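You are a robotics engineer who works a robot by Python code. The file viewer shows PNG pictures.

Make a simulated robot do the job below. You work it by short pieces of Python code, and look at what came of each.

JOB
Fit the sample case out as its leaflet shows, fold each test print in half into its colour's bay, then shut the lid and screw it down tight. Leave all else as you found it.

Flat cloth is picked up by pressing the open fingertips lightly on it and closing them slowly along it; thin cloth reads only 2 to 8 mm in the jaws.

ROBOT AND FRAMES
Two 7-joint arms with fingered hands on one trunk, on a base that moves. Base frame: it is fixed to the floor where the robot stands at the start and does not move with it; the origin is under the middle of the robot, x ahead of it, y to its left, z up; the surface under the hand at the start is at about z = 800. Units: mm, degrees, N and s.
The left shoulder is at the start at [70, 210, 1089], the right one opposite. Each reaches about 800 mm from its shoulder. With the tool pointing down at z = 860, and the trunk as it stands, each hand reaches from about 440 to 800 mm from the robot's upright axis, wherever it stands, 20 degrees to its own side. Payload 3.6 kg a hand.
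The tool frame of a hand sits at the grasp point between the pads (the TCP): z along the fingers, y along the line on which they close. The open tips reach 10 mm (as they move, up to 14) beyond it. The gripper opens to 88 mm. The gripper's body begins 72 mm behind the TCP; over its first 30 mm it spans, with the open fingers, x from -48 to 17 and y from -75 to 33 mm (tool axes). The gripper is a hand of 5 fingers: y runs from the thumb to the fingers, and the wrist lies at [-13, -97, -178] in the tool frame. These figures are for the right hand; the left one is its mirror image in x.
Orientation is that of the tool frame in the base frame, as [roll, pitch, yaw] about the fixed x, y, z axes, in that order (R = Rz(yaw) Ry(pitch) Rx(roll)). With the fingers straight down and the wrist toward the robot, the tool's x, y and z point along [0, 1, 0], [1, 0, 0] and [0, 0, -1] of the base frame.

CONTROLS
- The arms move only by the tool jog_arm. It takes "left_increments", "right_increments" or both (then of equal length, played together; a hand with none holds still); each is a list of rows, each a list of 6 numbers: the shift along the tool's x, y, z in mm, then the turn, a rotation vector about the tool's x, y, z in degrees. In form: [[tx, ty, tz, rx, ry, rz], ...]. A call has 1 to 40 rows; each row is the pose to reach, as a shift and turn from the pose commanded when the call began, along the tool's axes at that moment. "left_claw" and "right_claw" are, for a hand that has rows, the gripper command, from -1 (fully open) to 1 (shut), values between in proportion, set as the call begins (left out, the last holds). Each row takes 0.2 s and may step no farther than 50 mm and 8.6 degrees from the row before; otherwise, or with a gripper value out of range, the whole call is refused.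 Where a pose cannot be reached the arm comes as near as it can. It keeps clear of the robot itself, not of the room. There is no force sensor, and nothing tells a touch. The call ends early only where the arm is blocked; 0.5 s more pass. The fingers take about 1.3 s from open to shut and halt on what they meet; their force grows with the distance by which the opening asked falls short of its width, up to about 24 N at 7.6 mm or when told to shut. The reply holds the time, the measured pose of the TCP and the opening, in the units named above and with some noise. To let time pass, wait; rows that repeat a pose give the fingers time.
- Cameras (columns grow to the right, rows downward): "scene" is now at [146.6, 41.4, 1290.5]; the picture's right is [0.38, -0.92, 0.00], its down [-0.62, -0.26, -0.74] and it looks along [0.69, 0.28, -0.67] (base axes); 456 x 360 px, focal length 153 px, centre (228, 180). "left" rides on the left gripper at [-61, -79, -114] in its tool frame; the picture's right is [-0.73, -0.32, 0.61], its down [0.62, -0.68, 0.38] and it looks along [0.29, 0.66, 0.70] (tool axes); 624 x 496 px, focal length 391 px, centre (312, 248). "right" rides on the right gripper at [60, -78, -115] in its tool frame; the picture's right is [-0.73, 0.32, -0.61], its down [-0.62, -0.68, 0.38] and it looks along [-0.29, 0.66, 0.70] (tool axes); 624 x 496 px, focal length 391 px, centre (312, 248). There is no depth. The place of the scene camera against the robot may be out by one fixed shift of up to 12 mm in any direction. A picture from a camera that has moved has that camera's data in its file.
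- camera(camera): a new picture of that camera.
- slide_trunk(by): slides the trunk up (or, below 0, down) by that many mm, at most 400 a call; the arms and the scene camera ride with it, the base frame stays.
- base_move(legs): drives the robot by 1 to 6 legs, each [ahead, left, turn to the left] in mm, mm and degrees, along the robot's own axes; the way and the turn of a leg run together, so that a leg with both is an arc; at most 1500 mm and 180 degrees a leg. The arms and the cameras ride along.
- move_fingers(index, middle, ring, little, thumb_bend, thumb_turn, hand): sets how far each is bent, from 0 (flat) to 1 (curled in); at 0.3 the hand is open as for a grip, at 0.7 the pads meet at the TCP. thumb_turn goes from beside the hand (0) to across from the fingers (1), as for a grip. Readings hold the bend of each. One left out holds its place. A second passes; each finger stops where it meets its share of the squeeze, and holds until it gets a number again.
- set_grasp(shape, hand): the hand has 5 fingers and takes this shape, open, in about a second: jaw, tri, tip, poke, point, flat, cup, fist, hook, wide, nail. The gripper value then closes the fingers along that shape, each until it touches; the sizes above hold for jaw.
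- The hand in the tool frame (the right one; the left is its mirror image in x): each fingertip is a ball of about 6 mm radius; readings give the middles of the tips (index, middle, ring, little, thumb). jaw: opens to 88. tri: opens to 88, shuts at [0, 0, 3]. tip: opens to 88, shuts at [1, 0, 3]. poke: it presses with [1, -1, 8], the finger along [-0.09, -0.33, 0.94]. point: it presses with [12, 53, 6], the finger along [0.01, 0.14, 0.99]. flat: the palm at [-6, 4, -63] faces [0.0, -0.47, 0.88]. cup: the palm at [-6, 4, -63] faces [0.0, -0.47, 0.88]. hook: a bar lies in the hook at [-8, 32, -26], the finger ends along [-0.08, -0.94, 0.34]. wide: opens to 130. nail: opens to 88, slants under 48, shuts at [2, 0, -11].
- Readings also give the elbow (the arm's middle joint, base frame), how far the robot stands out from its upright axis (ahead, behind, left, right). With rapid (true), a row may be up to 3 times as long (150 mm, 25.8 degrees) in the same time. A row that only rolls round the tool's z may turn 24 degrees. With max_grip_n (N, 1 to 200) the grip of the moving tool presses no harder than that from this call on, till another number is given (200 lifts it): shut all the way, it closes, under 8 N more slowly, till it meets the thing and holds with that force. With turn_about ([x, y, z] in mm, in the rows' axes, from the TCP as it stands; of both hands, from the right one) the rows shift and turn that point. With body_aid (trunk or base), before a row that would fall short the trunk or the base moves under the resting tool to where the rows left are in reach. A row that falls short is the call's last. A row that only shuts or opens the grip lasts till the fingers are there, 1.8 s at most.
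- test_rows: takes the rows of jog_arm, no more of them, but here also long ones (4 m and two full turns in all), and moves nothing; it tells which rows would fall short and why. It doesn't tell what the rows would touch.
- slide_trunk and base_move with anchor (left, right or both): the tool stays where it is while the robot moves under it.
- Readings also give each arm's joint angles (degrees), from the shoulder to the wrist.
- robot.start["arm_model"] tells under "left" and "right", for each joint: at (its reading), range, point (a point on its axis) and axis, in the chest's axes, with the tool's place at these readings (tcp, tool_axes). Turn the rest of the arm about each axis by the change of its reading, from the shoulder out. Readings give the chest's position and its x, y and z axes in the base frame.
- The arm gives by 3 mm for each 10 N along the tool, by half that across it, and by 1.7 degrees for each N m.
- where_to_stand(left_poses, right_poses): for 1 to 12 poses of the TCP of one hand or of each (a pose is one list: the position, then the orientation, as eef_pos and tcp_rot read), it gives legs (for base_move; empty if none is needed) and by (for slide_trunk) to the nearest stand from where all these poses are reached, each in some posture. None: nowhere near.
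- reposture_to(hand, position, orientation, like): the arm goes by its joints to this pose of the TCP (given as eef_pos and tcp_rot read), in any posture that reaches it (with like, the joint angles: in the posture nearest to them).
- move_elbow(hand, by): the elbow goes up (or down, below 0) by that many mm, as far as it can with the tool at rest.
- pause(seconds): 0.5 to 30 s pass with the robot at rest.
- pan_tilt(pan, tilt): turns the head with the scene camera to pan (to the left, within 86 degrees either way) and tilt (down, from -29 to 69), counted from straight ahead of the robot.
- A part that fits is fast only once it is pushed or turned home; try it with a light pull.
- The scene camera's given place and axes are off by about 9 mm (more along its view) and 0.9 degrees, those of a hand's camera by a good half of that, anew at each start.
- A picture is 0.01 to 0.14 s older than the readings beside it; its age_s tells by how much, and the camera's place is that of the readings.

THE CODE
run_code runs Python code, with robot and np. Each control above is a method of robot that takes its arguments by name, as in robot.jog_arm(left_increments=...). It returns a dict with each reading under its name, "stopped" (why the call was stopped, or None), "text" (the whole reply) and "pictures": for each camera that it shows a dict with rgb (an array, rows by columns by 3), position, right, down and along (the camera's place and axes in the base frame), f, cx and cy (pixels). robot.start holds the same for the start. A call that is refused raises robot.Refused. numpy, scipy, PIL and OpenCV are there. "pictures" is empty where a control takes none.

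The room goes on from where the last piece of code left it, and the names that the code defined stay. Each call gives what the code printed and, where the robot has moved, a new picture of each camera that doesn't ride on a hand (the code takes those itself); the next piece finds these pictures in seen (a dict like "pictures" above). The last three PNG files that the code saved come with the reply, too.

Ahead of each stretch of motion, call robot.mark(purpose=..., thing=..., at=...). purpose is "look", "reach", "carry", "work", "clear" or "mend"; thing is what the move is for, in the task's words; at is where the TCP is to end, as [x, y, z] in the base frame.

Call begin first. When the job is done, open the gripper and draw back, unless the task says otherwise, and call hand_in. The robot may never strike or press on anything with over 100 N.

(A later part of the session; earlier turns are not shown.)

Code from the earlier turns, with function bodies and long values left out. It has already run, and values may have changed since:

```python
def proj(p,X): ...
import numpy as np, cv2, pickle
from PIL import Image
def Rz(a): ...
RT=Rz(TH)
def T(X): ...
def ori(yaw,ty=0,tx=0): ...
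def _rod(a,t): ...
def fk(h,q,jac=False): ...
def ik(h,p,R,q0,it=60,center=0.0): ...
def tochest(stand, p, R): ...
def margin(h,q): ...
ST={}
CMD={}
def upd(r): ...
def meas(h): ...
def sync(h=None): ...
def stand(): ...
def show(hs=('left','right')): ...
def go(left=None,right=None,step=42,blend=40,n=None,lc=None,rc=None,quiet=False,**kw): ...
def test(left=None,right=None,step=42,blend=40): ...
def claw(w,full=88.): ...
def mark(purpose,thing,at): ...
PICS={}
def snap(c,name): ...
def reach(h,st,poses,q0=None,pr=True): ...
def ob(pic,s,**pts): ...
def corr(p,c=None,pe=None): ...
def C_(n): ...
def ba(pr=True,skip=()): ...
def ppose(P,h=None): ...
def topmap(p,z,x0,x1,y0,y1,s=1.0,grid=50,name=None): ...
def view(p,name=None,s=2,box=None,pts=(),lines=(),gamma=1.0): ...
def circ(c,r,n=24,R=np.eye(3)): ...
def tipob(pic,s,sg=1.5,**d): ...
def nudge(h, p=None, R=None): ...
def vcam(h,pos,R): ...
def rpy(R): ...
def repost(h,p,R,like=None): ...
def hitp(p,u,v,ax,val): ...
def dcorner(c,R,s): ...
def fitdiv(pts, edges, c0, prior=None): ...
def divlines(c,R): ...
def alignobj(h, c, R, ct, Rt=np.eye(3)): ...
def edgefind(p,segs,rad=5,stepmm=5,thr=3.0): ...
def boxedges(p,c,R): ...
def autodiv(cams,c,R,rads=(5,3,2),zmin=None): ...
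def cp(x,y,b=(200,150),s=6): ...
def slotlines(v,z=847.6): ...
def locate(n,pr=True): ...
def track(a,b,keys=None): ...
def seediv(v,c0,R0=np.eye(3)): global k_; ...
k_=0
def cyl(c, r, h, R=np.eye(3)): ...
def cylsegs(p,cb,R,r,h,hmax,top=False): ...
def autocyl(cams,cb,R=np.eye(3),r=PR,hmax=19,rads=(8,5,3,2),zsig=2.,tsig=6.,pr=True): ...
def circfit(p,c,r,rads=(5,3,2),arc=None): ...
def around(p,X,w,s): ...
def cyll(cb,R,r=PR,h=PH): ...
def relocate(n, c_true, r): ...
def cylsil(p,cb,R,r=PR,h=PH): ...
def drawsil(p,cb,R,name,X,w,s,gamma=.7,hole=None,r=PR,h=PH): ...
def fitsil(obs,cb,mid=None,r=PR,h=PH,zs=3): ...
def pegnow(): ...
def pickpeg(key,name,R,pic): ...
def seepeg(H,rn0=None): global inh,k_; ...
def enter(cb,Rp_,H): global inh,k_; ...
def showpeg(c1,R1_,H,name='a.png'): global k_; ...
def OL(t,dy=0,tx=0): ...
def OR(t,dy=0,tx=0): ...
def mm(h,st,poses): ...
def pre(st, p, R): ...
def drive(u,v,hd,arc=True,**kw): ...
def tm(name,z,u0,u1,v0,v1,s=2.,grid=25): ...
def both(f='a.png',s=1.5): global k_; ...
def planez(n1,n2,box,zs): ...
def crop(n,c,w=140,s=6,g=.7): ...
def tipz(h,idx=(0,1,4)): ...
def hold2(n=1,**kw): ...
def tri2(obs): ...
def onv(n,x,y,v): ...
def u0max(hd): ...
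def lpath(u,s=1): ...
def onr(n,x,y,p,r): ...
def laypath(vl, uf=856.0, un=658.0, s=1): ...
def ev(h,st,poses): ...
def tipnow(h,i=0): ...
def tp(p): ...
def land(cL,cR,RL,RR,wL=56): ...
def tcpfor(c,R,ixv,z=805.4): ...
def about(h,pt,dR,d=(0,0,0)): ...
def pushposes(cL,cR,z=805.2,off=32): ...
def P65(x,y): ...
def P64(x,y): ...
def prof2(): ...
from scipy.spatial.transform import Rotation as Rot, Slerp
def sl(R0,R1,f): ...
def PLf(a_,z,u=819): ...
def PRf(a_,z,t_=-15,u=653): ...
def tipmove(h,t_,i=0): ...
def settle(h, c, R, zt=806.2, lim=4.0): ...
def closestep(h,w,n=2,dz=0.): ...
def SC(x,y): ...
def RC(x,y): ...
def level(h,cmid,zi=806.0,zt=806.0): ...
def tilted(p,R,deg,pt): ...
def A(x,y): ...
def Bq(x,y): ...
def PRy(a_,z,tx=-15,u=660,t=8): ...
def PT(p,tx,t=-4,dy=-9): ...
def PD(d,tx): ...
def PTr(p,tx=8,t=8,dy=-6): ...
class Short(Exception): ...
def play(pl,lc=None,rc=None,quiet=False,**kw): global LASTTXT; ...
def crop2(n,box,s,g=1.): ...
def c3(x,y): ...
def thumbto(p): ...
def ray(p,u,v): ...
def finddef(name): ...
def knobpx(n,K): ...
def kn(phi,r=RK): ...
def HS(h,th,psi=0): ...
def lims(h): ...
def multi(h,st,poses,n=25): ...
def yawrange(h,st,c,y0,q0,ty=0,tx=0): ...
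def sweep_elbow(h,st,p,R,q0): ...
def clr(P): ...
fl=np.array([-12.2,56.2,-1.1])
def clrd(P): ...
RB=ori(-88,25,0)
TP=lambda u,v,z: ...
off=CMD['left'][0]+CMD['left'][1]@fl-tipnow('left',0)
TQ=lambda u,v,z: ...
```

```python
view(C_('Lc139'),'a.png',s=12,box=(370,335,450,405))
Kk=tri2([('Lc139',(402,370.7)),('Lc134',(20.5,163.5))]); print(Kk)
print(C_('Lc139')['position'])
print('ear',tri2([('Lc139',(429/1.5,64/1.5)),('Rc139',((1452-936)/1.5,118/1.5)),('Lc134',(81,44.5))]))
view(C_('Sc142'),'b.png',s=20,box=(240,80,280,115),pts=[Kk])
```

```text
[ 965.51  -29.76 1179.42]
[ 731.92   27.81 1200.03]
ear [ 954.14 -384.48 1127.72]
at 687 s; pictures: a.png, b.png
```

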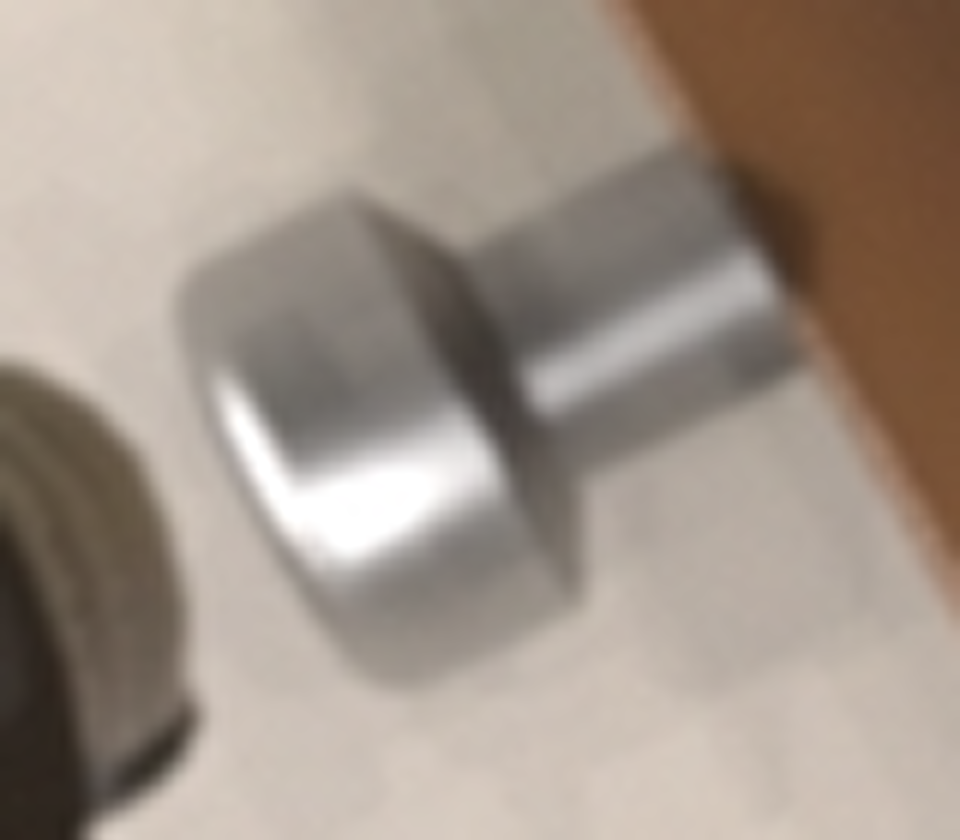

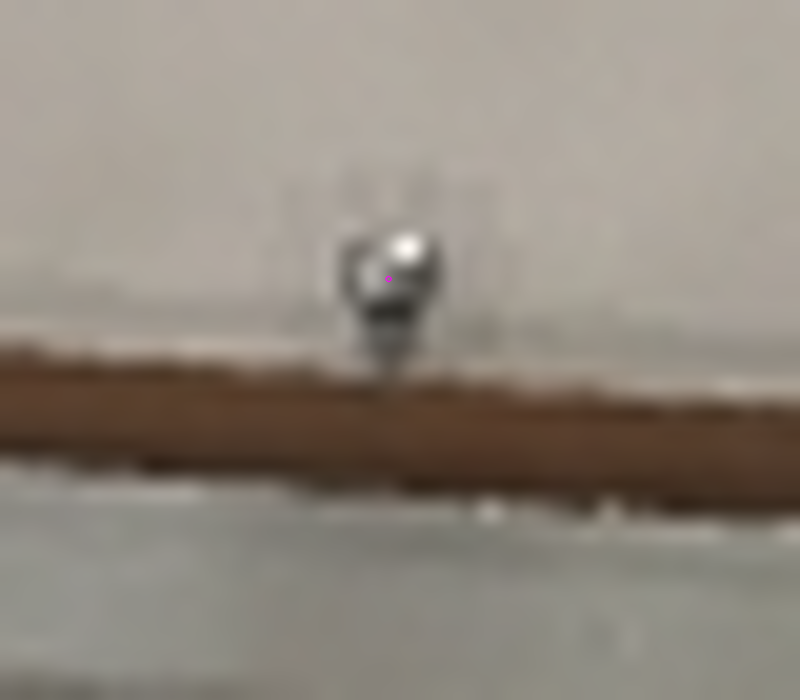

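```python
HG=np.array([918,-29.5,850.]); Kk=np.array([965.3,-29.5,1179.4]); RK=np.linalg.norm(Kk-HG); PH0=np.degrees(np.arctan2(Kk[2]-HG[2],Kk[0]-HG[0])); print(RK,PH0)
RK0=OL(76,8)
mark('reach','lid knob',Kk)
sync('left')
go(left=[(np.array([770,-200,1000.]),OL(38,3)),(np.array([840,-60,1160.]),OL(62,7)),(Kk-RK0[:,2]*60,RK0)])
upd(robot.set_grasp(shape='tri',hand='left'))
print(ST['left_fingertips'])
snap('left','Lk1')
print('knob again',proj(C_('Lk1'),Kk))
view(C_('Lk1'),'a.png',s=2,pts=[Kk])
r=test(left=[(Kk+RK0[:,2]*2,RK0)])
```

```text
332.7786802065301 81.82850424640235
left [ 910.1  -33.8 1193.1] [-81.6  75.8  -0.4] w 0.0 dcmd [ 2.4  3.8 -0.8] [-0.1  0.2  0. ] q [105, 38, -110, 60, 68, -10, -44] elb [ 476.  188. 1258.]
t 690.1 stand [  62.2  -85.7  -16.3 1199.5] stopped None
[[-7.5, 48.2, 2.4], [6.6, 46.2, 2.6], [20.8, -7.1, -48.3], [30.7, -9.1, -53.4], [-1.1, -45.5, 2.2]]
knob again [395.32 345.5 ]
left hand would fall short: row 2 (row 2: the arm is stretched; short by 4.0 mm and 0.0 degrees; no clear posture reaches the last pose from here; it does with the base 100.0 mm ahead and 0.0 to the left; with body_aid the robot looks for a place from which the rows are in reach)
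left fingertips at the last pose, as now bent (base frame): [[852.0, 482.0, 1171.0], [856.0, 484.0, 1184.0], [785.0, 495.0, 1210.0], [783.0, 494.0, 1220.0], [786.0, 557.0, 1178.0]]
at 691 s; pictures: scene, a.png
```

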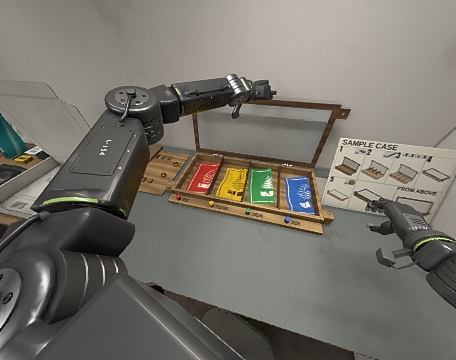

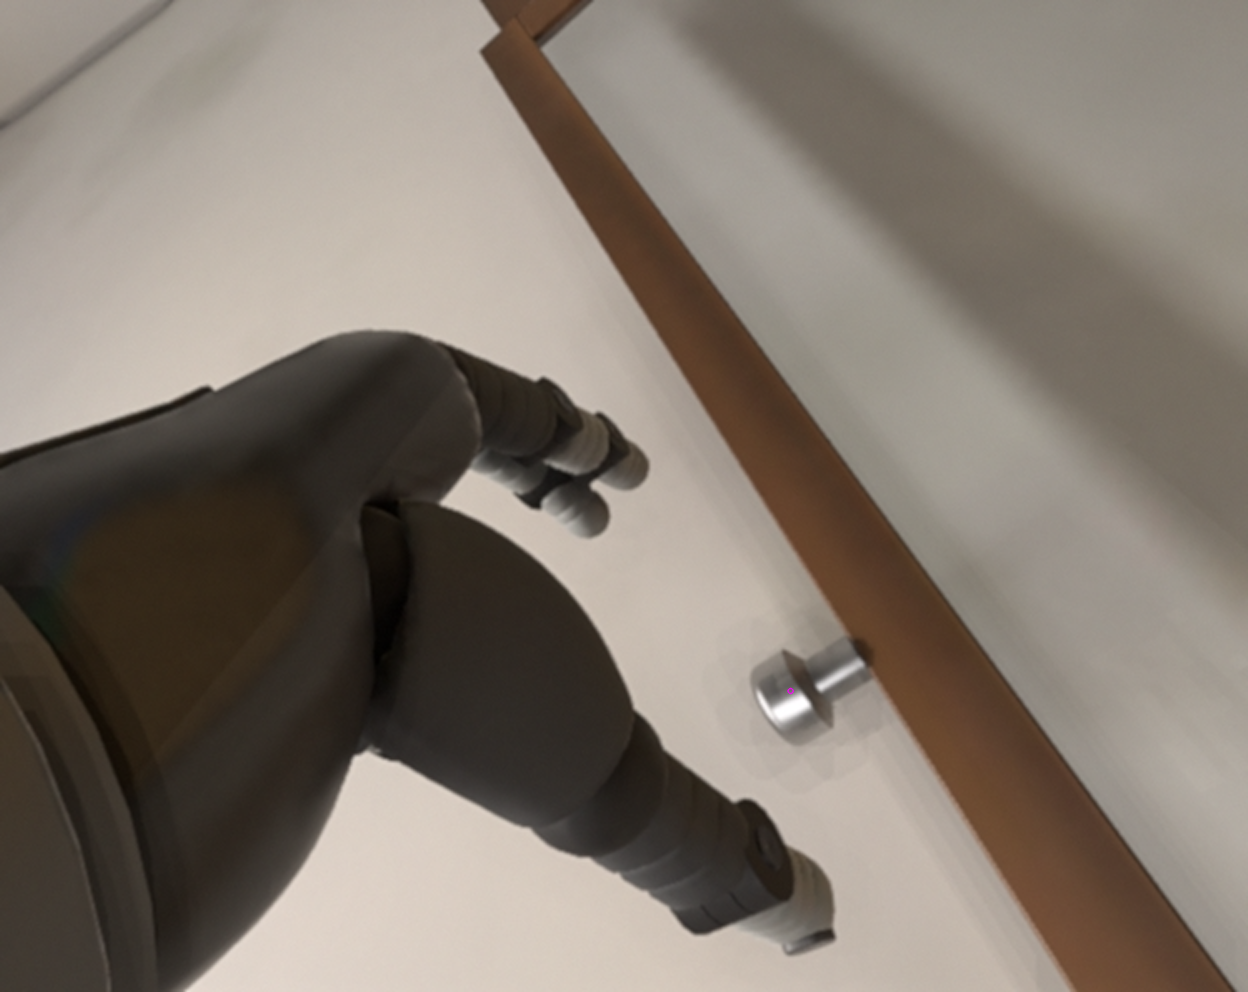

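```python
RK0=OL(80,15)
offL=CMD['left'][0]-meas('left')[0]
Kk=np.array([965.3,-28.7,1179.4]); HG[1]=Kk[1]
def kn(phi,r=RK-1.0): return HG+r*np.array([np.cos(np.radians(phi)),0,np.sin(np.radians(phi))])
def lidpose(phi):
    t=np.interp(phi,[PH0,92,105,120,140,160,179],[80,68,52,40,36,38,44]); dy=np.interp(phi,[PH0,95,110],[15,6,0])
    R=OL(t,dy); return (kn(phi)+R[:,2]*2+offL,R)
r=test(left=[lidpose(PH0)])
r=test(left=[lidpose(p) for p in (PH0,92,105,120,140,160,179)])
reach('left',tuple(stand()),[lidpose(p) for p in (PH0,92,105,120,140,160,179)])
```

```text
every row is in reach
left fingertips at the last pose, as now bent (base frame): [[856.0, 482.0, 1171.0], [859.0, 484.0, 1185.0], [787.0, 486.0, 1207.0], [784.0, 484.0, 1217.0], [781.0, 548.0, 1178.0]]
every row is in reach
left fingertips at the last pose, as now bent (base frame): [[528.0, 259.0, 849.0], [538.0, 264.0, 858.0], [486.0, 297.0, 904.0], [488.0, 299.0, 914.0], [476.0, 344.0, 855.0]]
   [ 965.  -32. 1179.] [-75.  80.  -0.] q [91, 23, -84, 31, 81, -12, -80] e 0.0 0.0 m 29 elb [ 494.  105. 1207.]
   [ 906.  -33. 1182.] [-82.  68.   0.] q [90, 38, -76, 57, 75, -29, -69] e 0.0 0.0 m 52 elb [ 482.  180. 1206.]
   [ 831.  -33. 1170.] [-88.  52.   0.] q [89, 46, -70, 72, 84, -47, -65] e 0.0 0.0 m 34 elb [ 467.  222. 1206.]
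   [ 751.  -33. 1137.] [-90.  40.  -0.] q [88, 54, -73, 89, 88, -53, -53] e 0.0 0.0 m 28 elb [ 445.  262. 1203.]
   [ 663.  -33. 1063.] [-90.  36.  -0.] q [79, 65, -75, 112, 77, -48, -36] e 0.0 0.0 m 32 elb [ 409.  307. 1180.]
   [605. -33. 963.] [-90.  38.  -0.] q [61, 69, -75, 124, 51, -39, -20] e 0.0 0.0 m 20 elb [ 381.  327. 1142.]
   [585. -33. 856.] [-90.  44.   0.] q [37, 64, -71, 119, 14, -30, -5] e 0.0 0.0 m 25 elb [ 360.  320. 1081.]
at 691 s; pictures: scene
```

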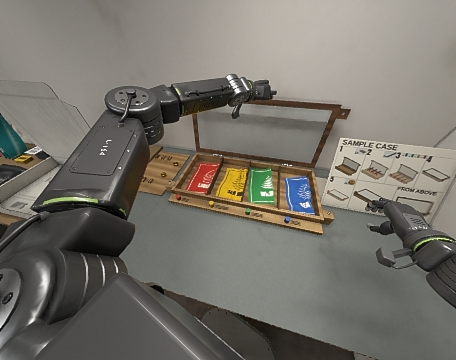

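```python
p0=kn(PH0)+RK0[:,2]*1
go(left=[(p0-RK0[:,2]*25+offL,RK0),(p0+offL,RK0)],step=18,blend=10,lc=claw(42))
print(meas('left')[0]-p0, ST['left_fingertips'])
snap('left','Lk2'); view(C_('Lk2'),'a.png',s=3,box=(200,180,480,420),pts=[Kk]+[tipnow('left',i) for i in (0,1,4)])
```

```text
left [ 966.9  -33.1 1177.5] [-76.   79.9   0.9] w 41.8 dcmd [ 3.1 -0.5 -2. ] [ 0.1  0.1 -0.1] q [104, 17, -144, 30, 70, 5, -15] elb [ 492.   91. 1252.]
t 693.8 stand [  62.2  -86.   -16.3 1199.7] stopped None
[ 0.76 -4.69 -0.74] [[-7.4, 27.1, 2.4], [6.8, 27.3, 4.0], [21.3, -5.3, -47.1], [31.4, -7.2, -52.1], [-0.5, -27.6, 1.0]]
at 694 s; pictures: scene, a.png
```

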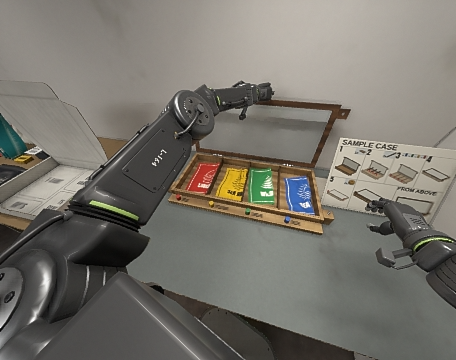

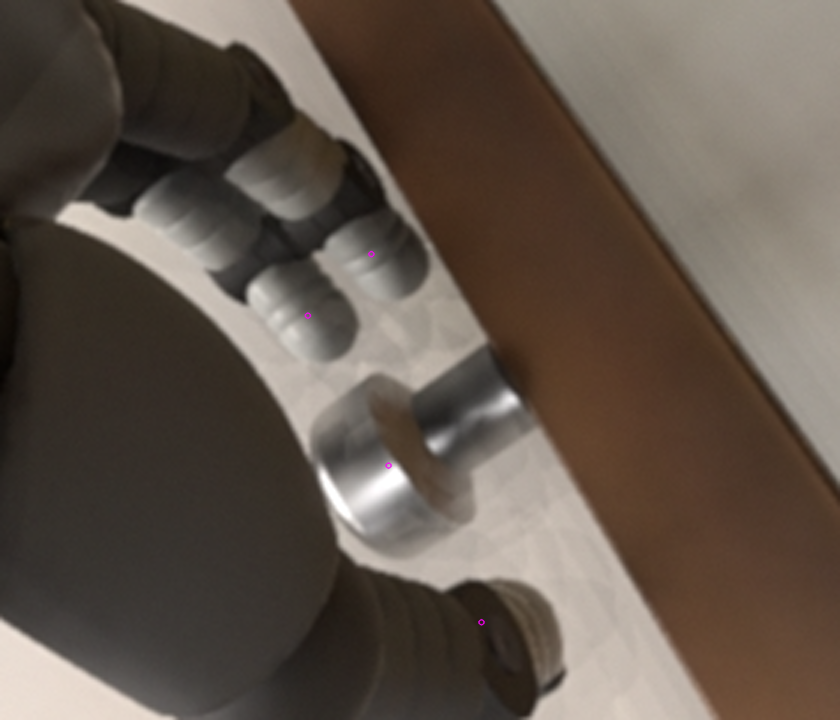

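```python
t_=nudge('left',p0+[0,0,.3])
play({'left':[t_,t_,t_,t_,t_]},lc=1,max_grip_n=11)
print(meas('left')[0]-p0, ST['left_fingertips'])
snap('left','Lk3'); view(C_('Lk3'),'a.png',s=3,box=(200,180,480,420),pts=[Kk]+[tipnow('left',i) for i in (0,1,4)])
```

```text
left [ 965.9  -24.7 1178.3] [-76.   79.9   0.9] w 12.0 dcmd [ 2.9  3.2 -2.2] [ 0.1  0.1 -0.1] q [105, 19, -140, 32, 70, 4, -18] elb [ 488.   99. 1252.]
t 696.2 stand [  62.3  -83.9  -16.3 1199.9] stopped None
[-0.16  3.78  0.06] [[-7.6, 8.6, 2.3], [6.9, 8.5, 2.1], [20.9, -5.7, -51.9], [30.1, -5.3, -57.5], [0.0, -9.8, 1.1]]
at 696 s; pictures: scene, a.png
```

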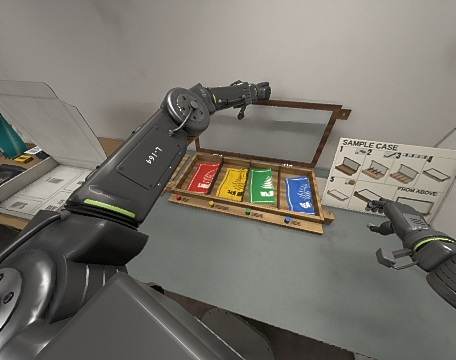

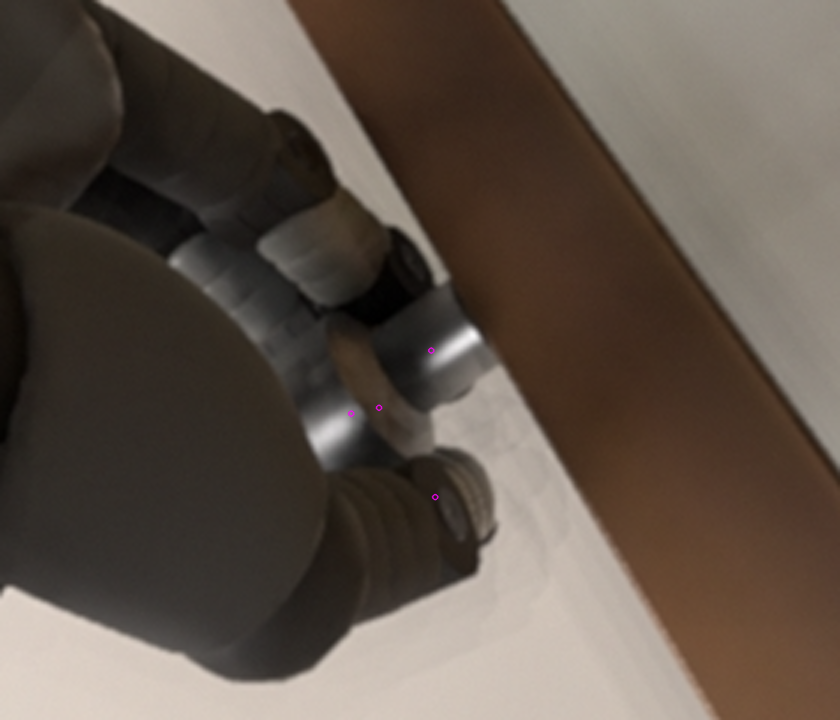

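```python
def onv(c,x,y,v):
    d=ray(c,x,y); return c['position']+d*(v-c['position'][1])/d[1]
def onr(c,x,y,r,H=HG):
    d=ray(c,x,y); ts=np.linspace(60,260,2001); P=c['position']+ts[:,None]*d; rr=np.hypot(P[:,0]-H[0],P[:,2]-H[2]); return P[np.argmin(abs(rr-r))]
for n,pts in (('Lk2',dict(under=(422,447),base=(512,385))),('Lk3',dict(under=(383,385),base=(476,326)))):
    c=C_(n); pm=T(PICS[n]['st']['left_eef_pos']); Rm=RT.T@Rot.from_euler('xyz',PICS[n]['st']['left_tcp_rot'],degrees=True).as_matrix()
    for k,(x,y) in pts.items():
        X=onv(c,200+x/3,180+y/3,-28.7); print(n,k,np.round(X,1),'tool',np.round((X-pm)@Rm,1))
Image.fromarray(np.hstack([PICS['Lk2']['rgb'],PICS['Lk3']['rgb']])).resize((1872,744),Image.LANCZOS).save('a.png')
```

```text
Lk2 under [ 966.2  -28.7 1174.6] tool [-2.7 -4.4  1. ]
Lk2 base [ 964.   -28.7 1160.4] tool [-17.1  -5.    1.4]
Lk3 under [ 958.6  -28.7 1176. ] tool [-3.7  2.  -7.6]
Lk3 base [ 958.7  -28.7 1162.2] tool [-17.2   2.1  -5.1]
at 696 s; pictures: a.png
```

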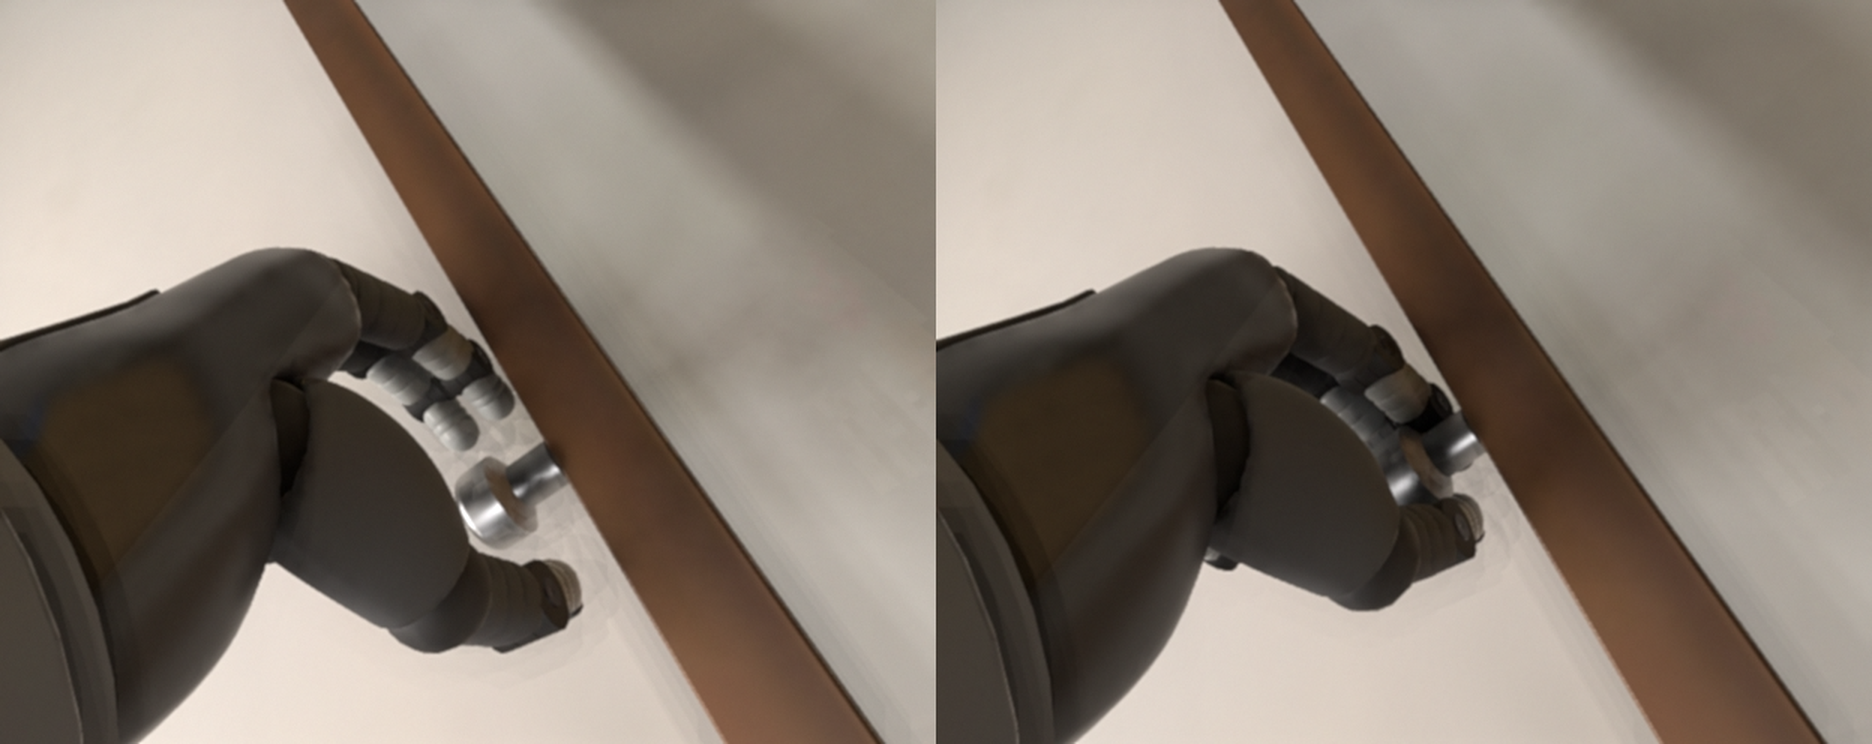

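```python
pt=np.array([1,1.,-8]); RK=333.
pm,Rm=meas('left'); kc=pm+Rm@pt; ph1=np.degrees(np.arctan2(kc[2]-HG[2],kc[0]-HG[0])); print(kc,ph1)
off0=CMD['left'][0]-pm
def lidpose(phi,off):
    t=np.interp(phi,[ph1,92,105,120,140,160,179],[80,68,52,42,40,44,50]); dy=np.interp(phi,[ph1,95,110],[15,6,0])
    R=OL(t,dy); return (kn(phi,RK)-R@pt+off,R)
mark('work','lid',lidpose(179,0)[0])
phs=[84.5,87,90.5,94.5,98.5,102.5,106.5,110,113]
play({'left':[lidpose(p,off0*np.interp(p,[ph1,113],[1,.3])) for p in phs]})
print(ST['left_fingertips'])
snap('left','Lk4'); pm,Rm=meas('left'); view(C_('Lk4'),'a.png',s=3,box=(180,160,500,420),pts=[pm+Rm@pt])
```

```text
[ 958.76  -27.62 1180.68] 82.97270319088194
left [ 793.4  -28.4 1148.8] [-89.6  46.6  -0.5] w 0.1 dcmd [ 1.3  0.2 -2.2] [-0.3  0.1  0. ] q [133, 38, -148, 81, -21, 18, 85] elb [ 427.  216. 1352.]
t 699.5 stand [  62.2  -85.   -16.3 1200.2] stopped None
[[-7.8, 1.8, 3.4], [7.3, 2.0, 2.5], [21.7, -4.7, -54.4], [31.0, -4.9, -58.3], [-0.5, -0.6, 3.1]]
at 700 s; pictures: scene, a.png
```

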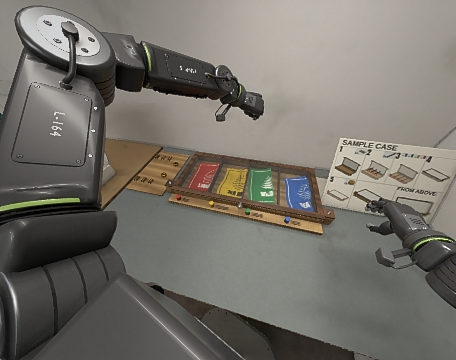

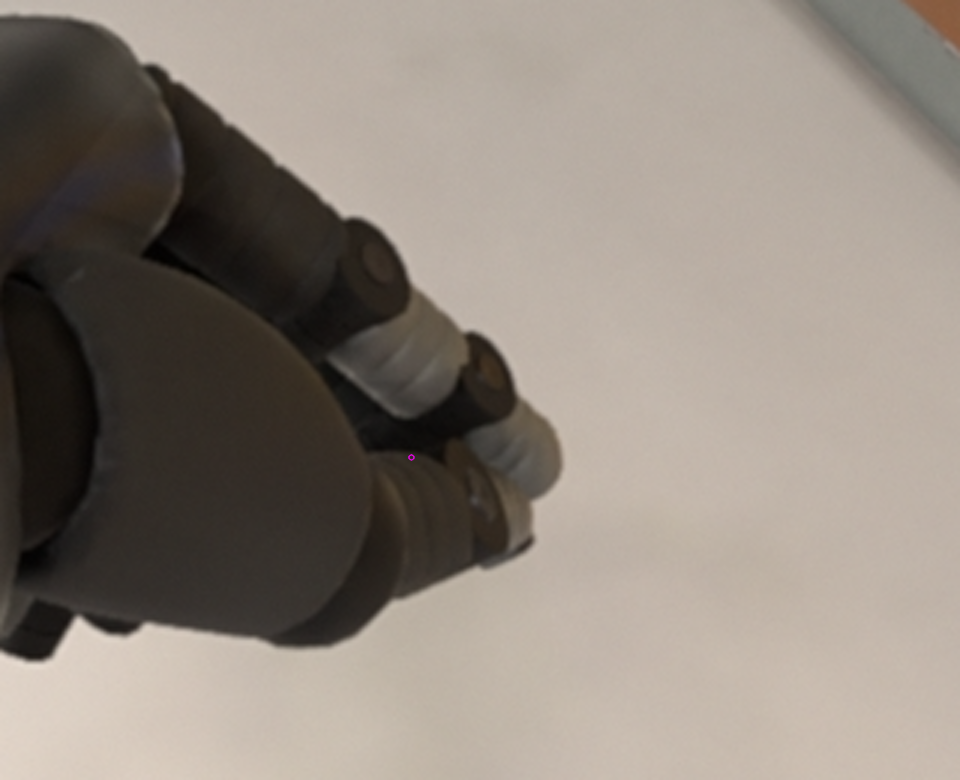

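```python
both('a.png')
view(C_('Sc%d'%k_),'b.png',s=8,box=(130,135,350,245),gamma=.8,pts=[[639.7,326.1,863.9],[639.6,-384.6,863.9]])
view(C_('Rc%d'%k_),'c.png',s=4,box=(0,100,300,496),gamma=.7,pts=[[639.6,-384.6,863.9]])
```

```text
pics 143
at 702 s; pictures: a.png, b.png, c.png
```

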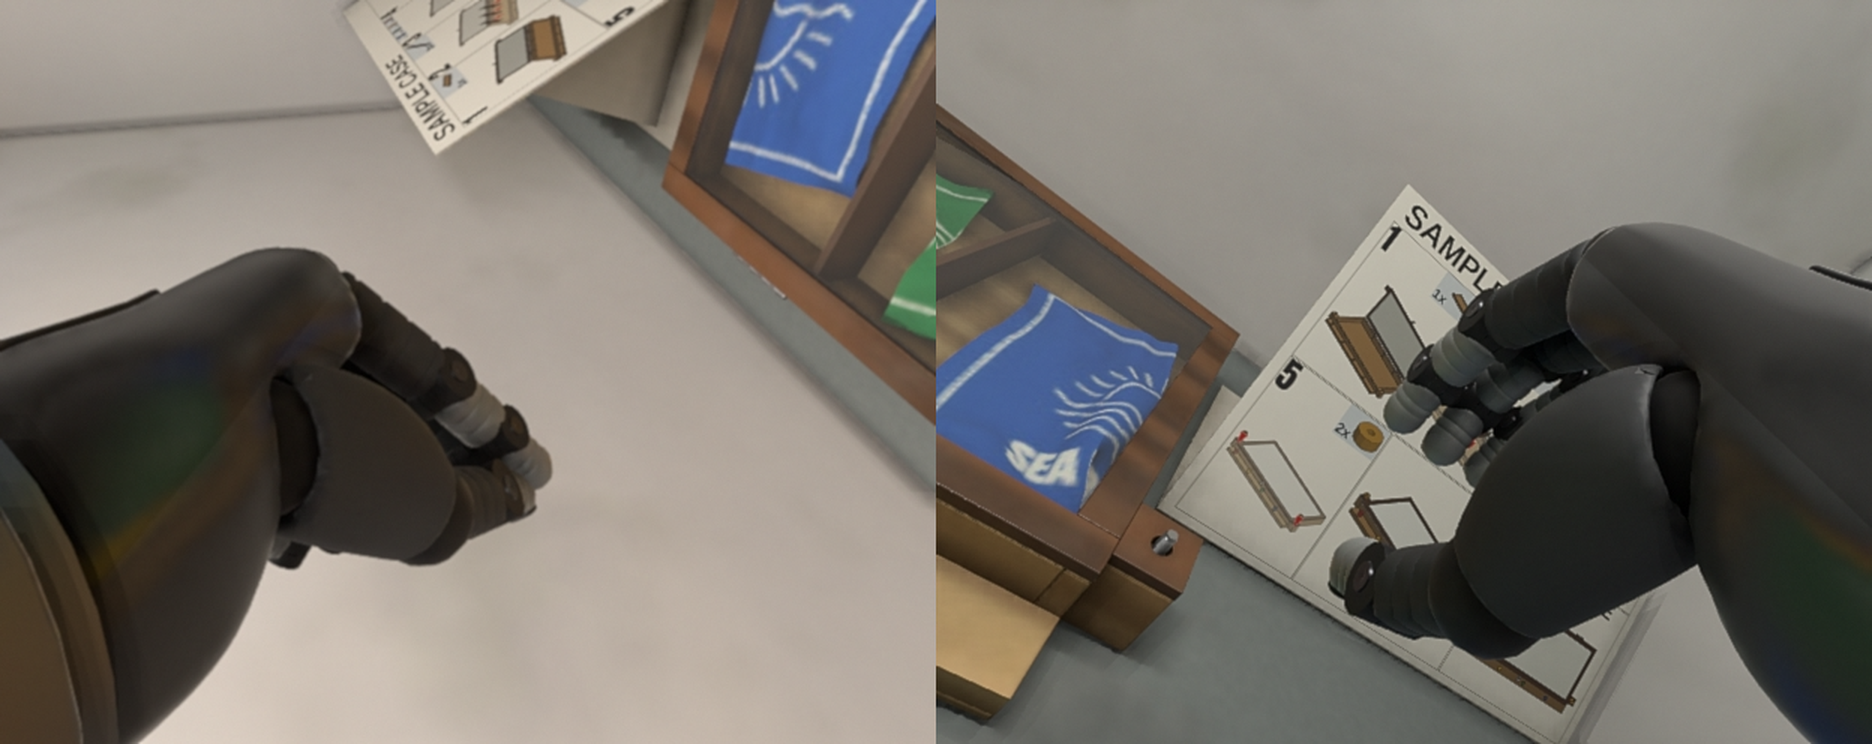

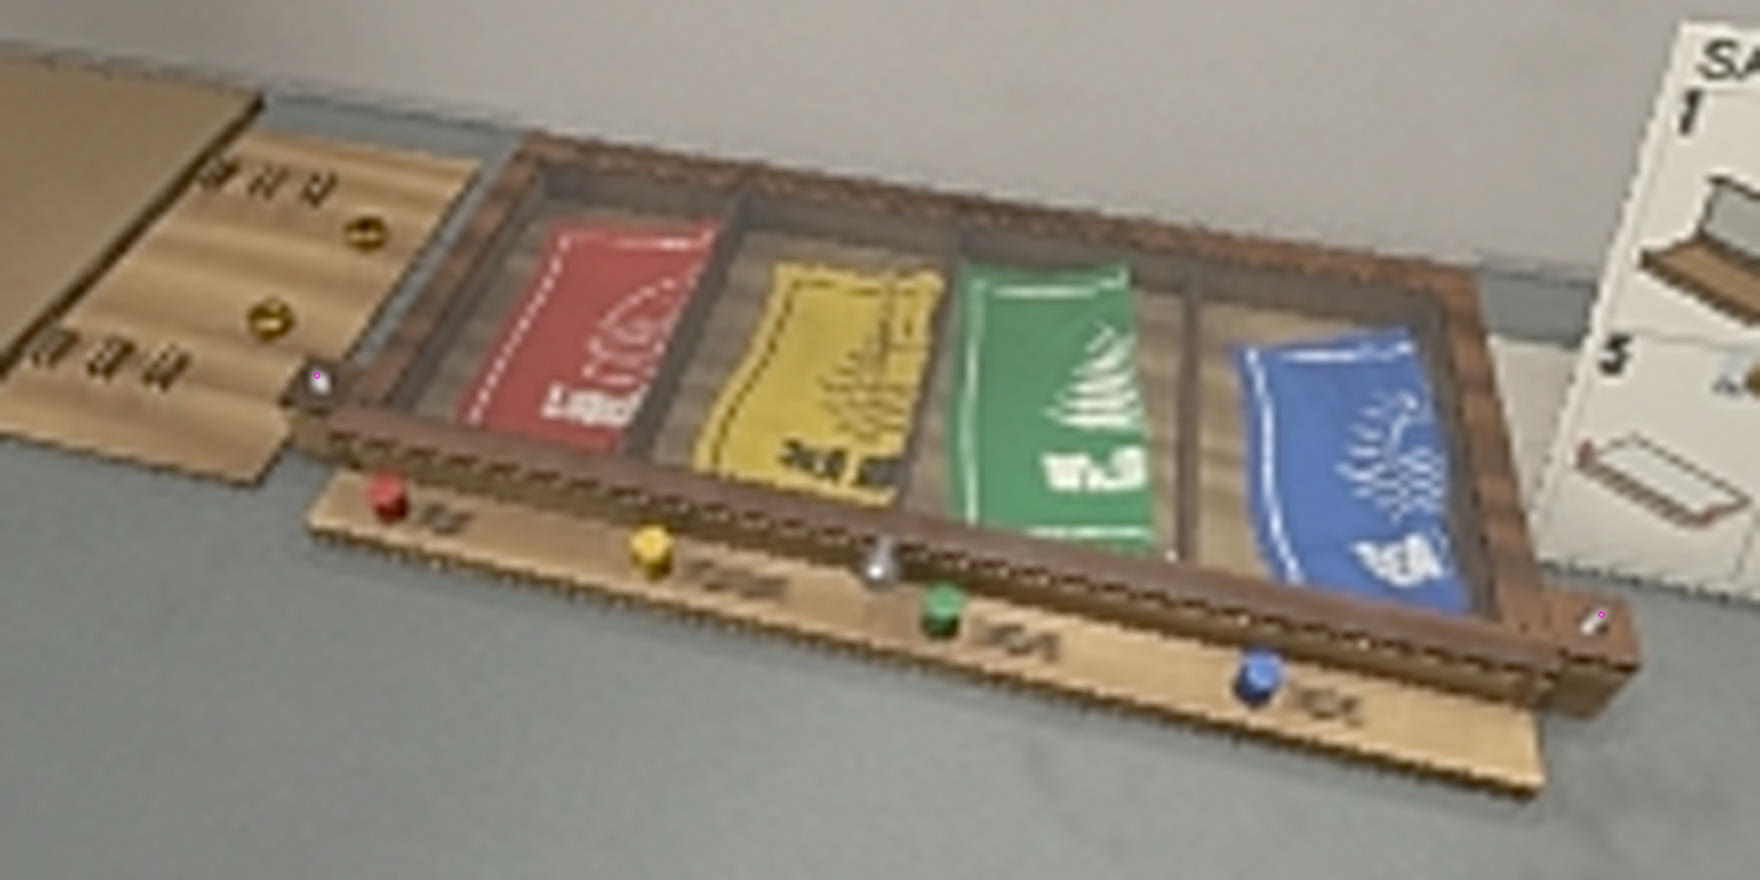

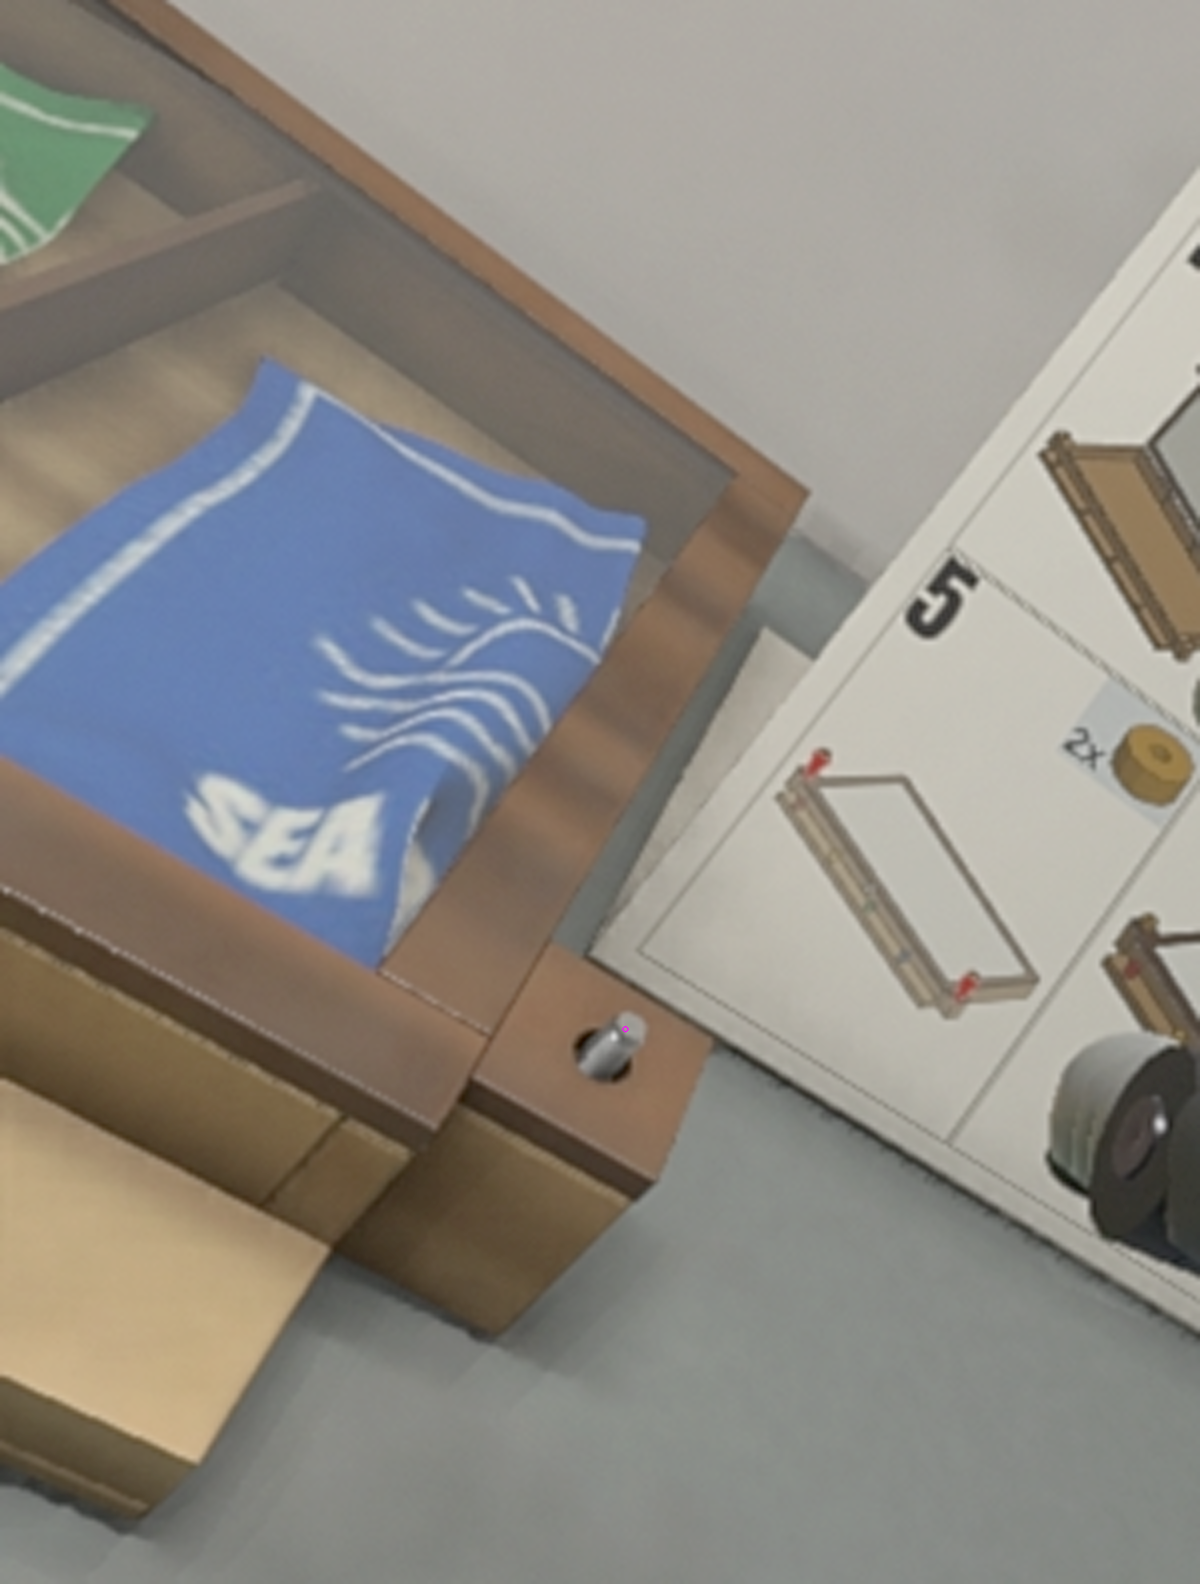

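```python
def bestq(h,st,p,R,q0):
    q,e,er,pts=ik(h,*tochest(st,p,R),np.array(q0,float),center=.1)
    best=(margin(h,q) if e<1 and er<.5 else -1,q,pts)
    for sgn in (1,-1):
        qq=q.copy()
        for k in range(14):
            pp,RR,pts,J=fk(h,qq,True); n=np.linalg.svd(J)[2][-1]; n=n*np.sign(n[2])*sgn
            qq,e,er,pts=ik(h,*tochest(st,p,R),qq+n*6,it=15)
            if e<1 and er<.5 and margin(h,qq)>best[0]: best=(margin(h,qq),qq.copy(),pts)
    return best
for cz in (1200,1290):
  for tx in (0,8):
    st=(66,220,-16,cz); out=[]
    for rngs in (range(-60,81,20),range(-80,-201,-20)):
        q=np.array([75,50,-90,90,80,-60,0.])
        for y in rngs:
            m,q,pts=bestq('left',st,np.array([640,326,868.]),ori(y,0,tx),q)
            out.append((y,round(m),int(q[2]),int(q[5]),int(q[6]),int((Rz(st[2])@pts[3]+[st[0],st[1],st[3]])[2])))
    print(cz,tx,sorted(out))
```

```text
1200 0 [(-200, -1, -146, -80, -166, 1222), (-180, -1, -146, -80, -155, 1214), (-160, -1, -146, -80, -144, 1205), (-140, 6, -136, -75, -127, 1194), (-120, 17, -122, -64, -106, 1184), (-100, 29, -109, -52, -82, 1168), (-80, 41, -103, -39, -54, 1161), (-60, 47, -95, -33, -14, 1149), (-40, 40, -83, -40, 25, 1130), (-20, 35, -108, -45, 67, 1166), (0, 23, -124, -56, 97, 1196), (20, 13, -133, -65, 120, 1223), (40, 8, -139, -70, 136, 1241), (60, 6, -140, -74, 147, 1245), (80, 4, -142, -77, 154, 1244)]
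1200 8 [(-200, 1, -145, -79, -166, 1222), (-180, 2, -143, -78, -152, 1215), (-160, 6, -137, -74, -135, 1209), (-140, 13, -130, -68, -117, 1202), (-120, 21, -122, -60, -96, 1193), (-100, 30, -116, -50, -73, 1185), (-80, 36, -106, -44, -44, 1169), (-60, 41, -103, -40, -10, 1164), (-40, 40, -106, -41, 26, 1169), (-20, 34, -112, -47, 59, 1180), (0, 25, -119, -56, 85, 1193), (20, 18, -128, -62, 109, 1216), (40, 13, -134, -67, 127, 1233), (60, 10, -137, -70, 141, 1241), (80, 7, -138, -74, 152, 1241)]
1290 0 [(-200, -1, -146, -80, -171, 1233), (-180, -1, -146, -80, -161, 1225), (-160, -1, -146, -80, -151, 1214), (-140, 4, -134, -76, -135, 1206), (-120, 17, -115, -63, -114, 1207), (-100, 30, -101, -50, -91, 1198), (-80, 44, -94, -36, -65, 1193), (-60, 55, -90, -26, -23, 1189), (-40, 52, -87, -29, 29, 1184), (-20, 42, -104, -38, 73, 1204), (0, 28, -116, -52, 101, 1221), (20, 18, -126, -63, 122, 1240), (40, 12, -135, -67, 139, 1258), (60, 9, -138, -70, 149, 1262), (80, 6, -137, -75, 155, 1253)]
1290 8 [(-200, 1, -139, -78, -170, 1229), (-180, 4, -141, -77, -158, 1227), (-160, 8, -137, -72, -143, 1228), (-140, 15, -131, -65, -126, 1231), (-120, 25, -119, -56, -105, 1224), (-100, 34, -110, -46, -81, 1216), (-80, 43, -102, -38, -53, 1208), (-60, 48, -97, -33, -16, 1201), (-40, 46, -97, -34, 24, 1201), (-20, 40, -105, -41, 61, 1212), (0, 31, -115, -49, 90, 1227), (20, 23, -123, -57, 112, 1242), (40, 17, -127, -64, 128, 1250), (60, 13, -131, -67, 142, 1255), (80, 10, -136, -68, 153, 1262)]
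at 702 s; pictures: none, as the robot has not moved
```

```python
stN=(56,228,-16)
nutB=np.array([717.3,421.0,822.7]); nutA=np.array([818.2,399.9,822.7])
p_,R_=pre(stN,nutB+[-8,0,135],ori(5))
mark('reach','brass nut',nutB)
repost('left',p_,R_,like=[80,45,-112,92,55,-55,92])
drive(*stN)
sync(); show(['left'])
snap('left','Ln1'); snap('scene','Sn1')
view(C_('Ln1'),'a.png',s=2,pts=[nutB,nutA,[639.7,326.1,863.9]])
```

```text
left [716.  104.8 957.4] [ 4.8 -0.2 -0.1] w 0.1 dcmd [-0.5  0.3 -0.3] [-0.2 -0.1  0.1] q [102, 63, -118, 98, 56, -55, 72] elb [ 413.  305. 1222.]
t 703.5 stand [  62.1  -84.6  -16.3 1199.7] stopped None
stand [  58.92  227.92  -16.4  1201.1 ]
left [714.3 418.3 958.2] [ 4.8 -0.1 -0.1] w 0.1 dcmd [0. 0. 0.] [0. 0. 0.] q [102, 63, -118, 98, 56, -55, 72] elb [ 409.  615. 1222.]
t 706.5 stand [  58.9  227.9  -16.4 1201.1] stopped None
at 707 s; pictures: scene, a.png
```

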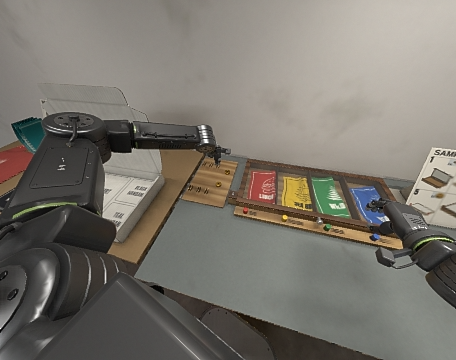

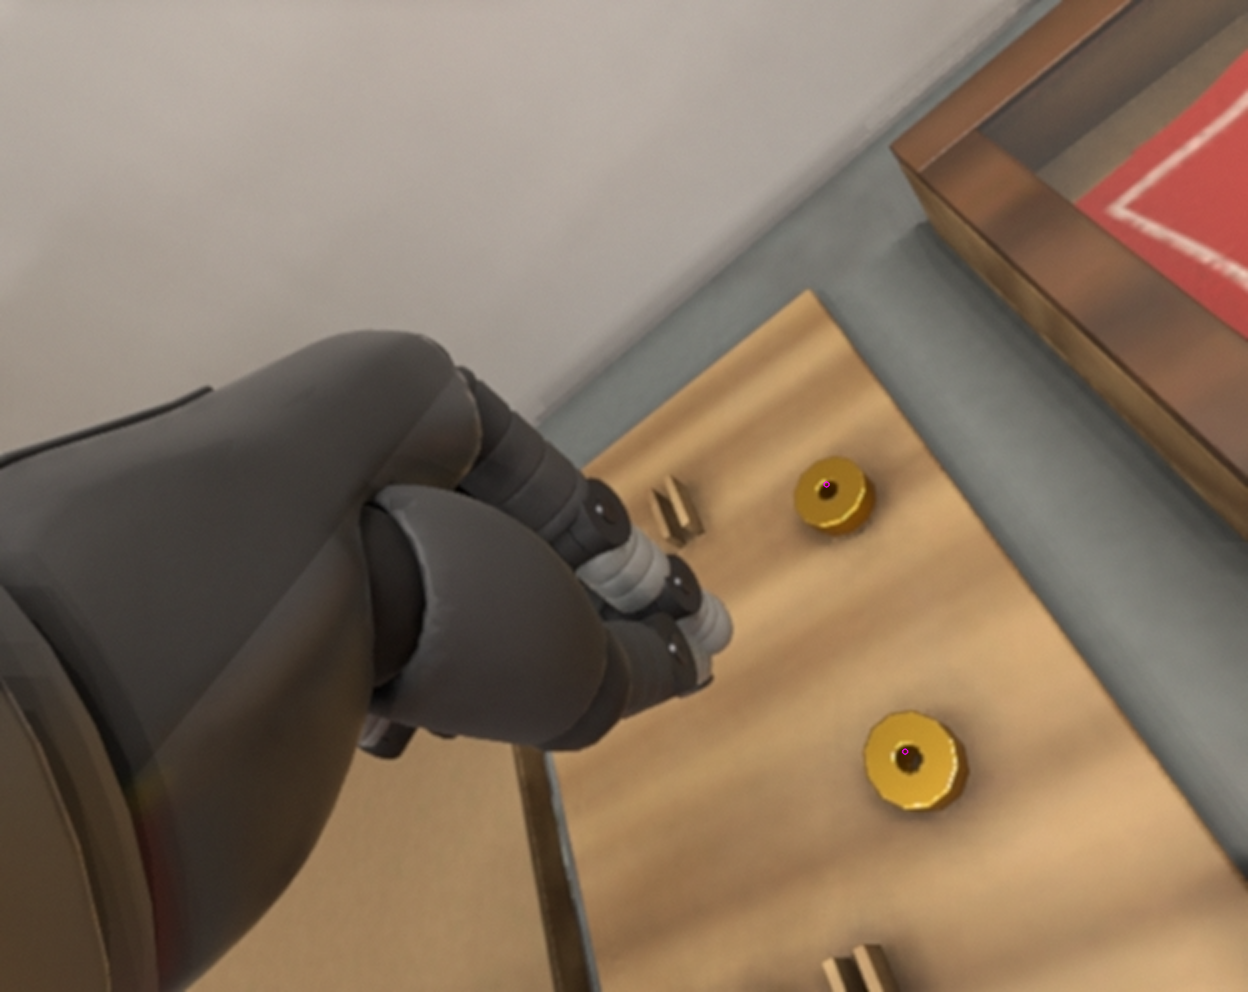

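```python
RN=ori(5)
go(left=[(nutB+[-1.5,0,32],RN)],step=30,lc=claw(52))
snap('left','Ln2')
view(C_('Ln2'),'a.png',s=4,box=(260,240,500,440),pts=[nutB])
view(C_('Ln1'),'b.png',s=10,box=(420,340,500,420),pts=[nutB])
print(finddef('circfit')); print(finddef('autocyl'))
```

```text
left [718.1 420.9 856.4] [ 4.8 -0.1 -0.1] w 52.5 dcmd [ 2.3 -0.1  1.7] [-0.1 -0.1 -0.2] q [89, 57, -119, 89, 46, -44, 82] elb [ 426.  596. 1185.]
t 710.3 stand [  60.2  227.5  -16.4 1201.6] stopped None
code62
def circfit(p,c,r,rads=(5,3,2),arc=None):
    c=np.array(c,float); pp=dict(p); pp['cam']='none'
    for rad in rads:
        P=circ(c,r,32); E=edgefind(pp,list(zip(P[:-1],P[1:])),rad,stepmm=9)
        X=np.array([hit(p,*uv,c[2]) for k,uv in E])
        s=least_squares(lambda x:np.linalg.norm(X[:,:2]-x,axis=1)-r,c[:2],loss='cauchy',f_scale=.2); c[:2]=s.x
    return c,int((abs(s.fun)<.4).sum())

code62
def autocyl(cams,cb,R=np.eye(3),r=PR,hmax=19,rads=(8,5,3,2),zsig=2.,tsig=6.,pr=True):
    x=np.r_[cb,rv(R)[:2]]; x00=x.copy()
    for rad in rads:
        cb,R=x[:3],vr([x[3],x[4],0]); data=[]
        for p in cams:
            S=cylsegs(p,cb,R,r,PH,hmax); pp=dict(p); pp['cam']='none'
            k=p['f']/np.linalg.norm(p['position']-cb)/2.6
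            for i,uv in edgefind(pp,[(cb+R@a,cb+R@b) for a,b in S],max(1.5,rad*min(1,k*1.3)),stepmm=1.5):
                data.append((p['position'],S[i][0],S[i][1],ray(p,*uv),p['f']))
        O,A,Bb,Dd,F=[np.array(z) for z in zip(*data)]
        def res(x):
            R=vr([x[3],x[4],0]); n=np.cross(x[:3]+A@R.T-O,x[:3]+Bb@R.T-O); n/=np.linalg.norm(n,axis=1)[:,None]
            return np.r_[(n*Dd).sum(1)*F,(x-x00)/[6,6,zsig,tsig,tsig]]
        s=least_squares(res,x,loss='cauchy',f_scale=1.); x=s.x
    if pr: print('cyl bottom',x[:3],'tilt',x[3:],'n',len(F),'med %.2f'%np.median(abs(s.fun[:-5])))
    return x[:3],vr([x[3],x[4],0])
at 710 s; pictures: scene, a.png, b.png
```

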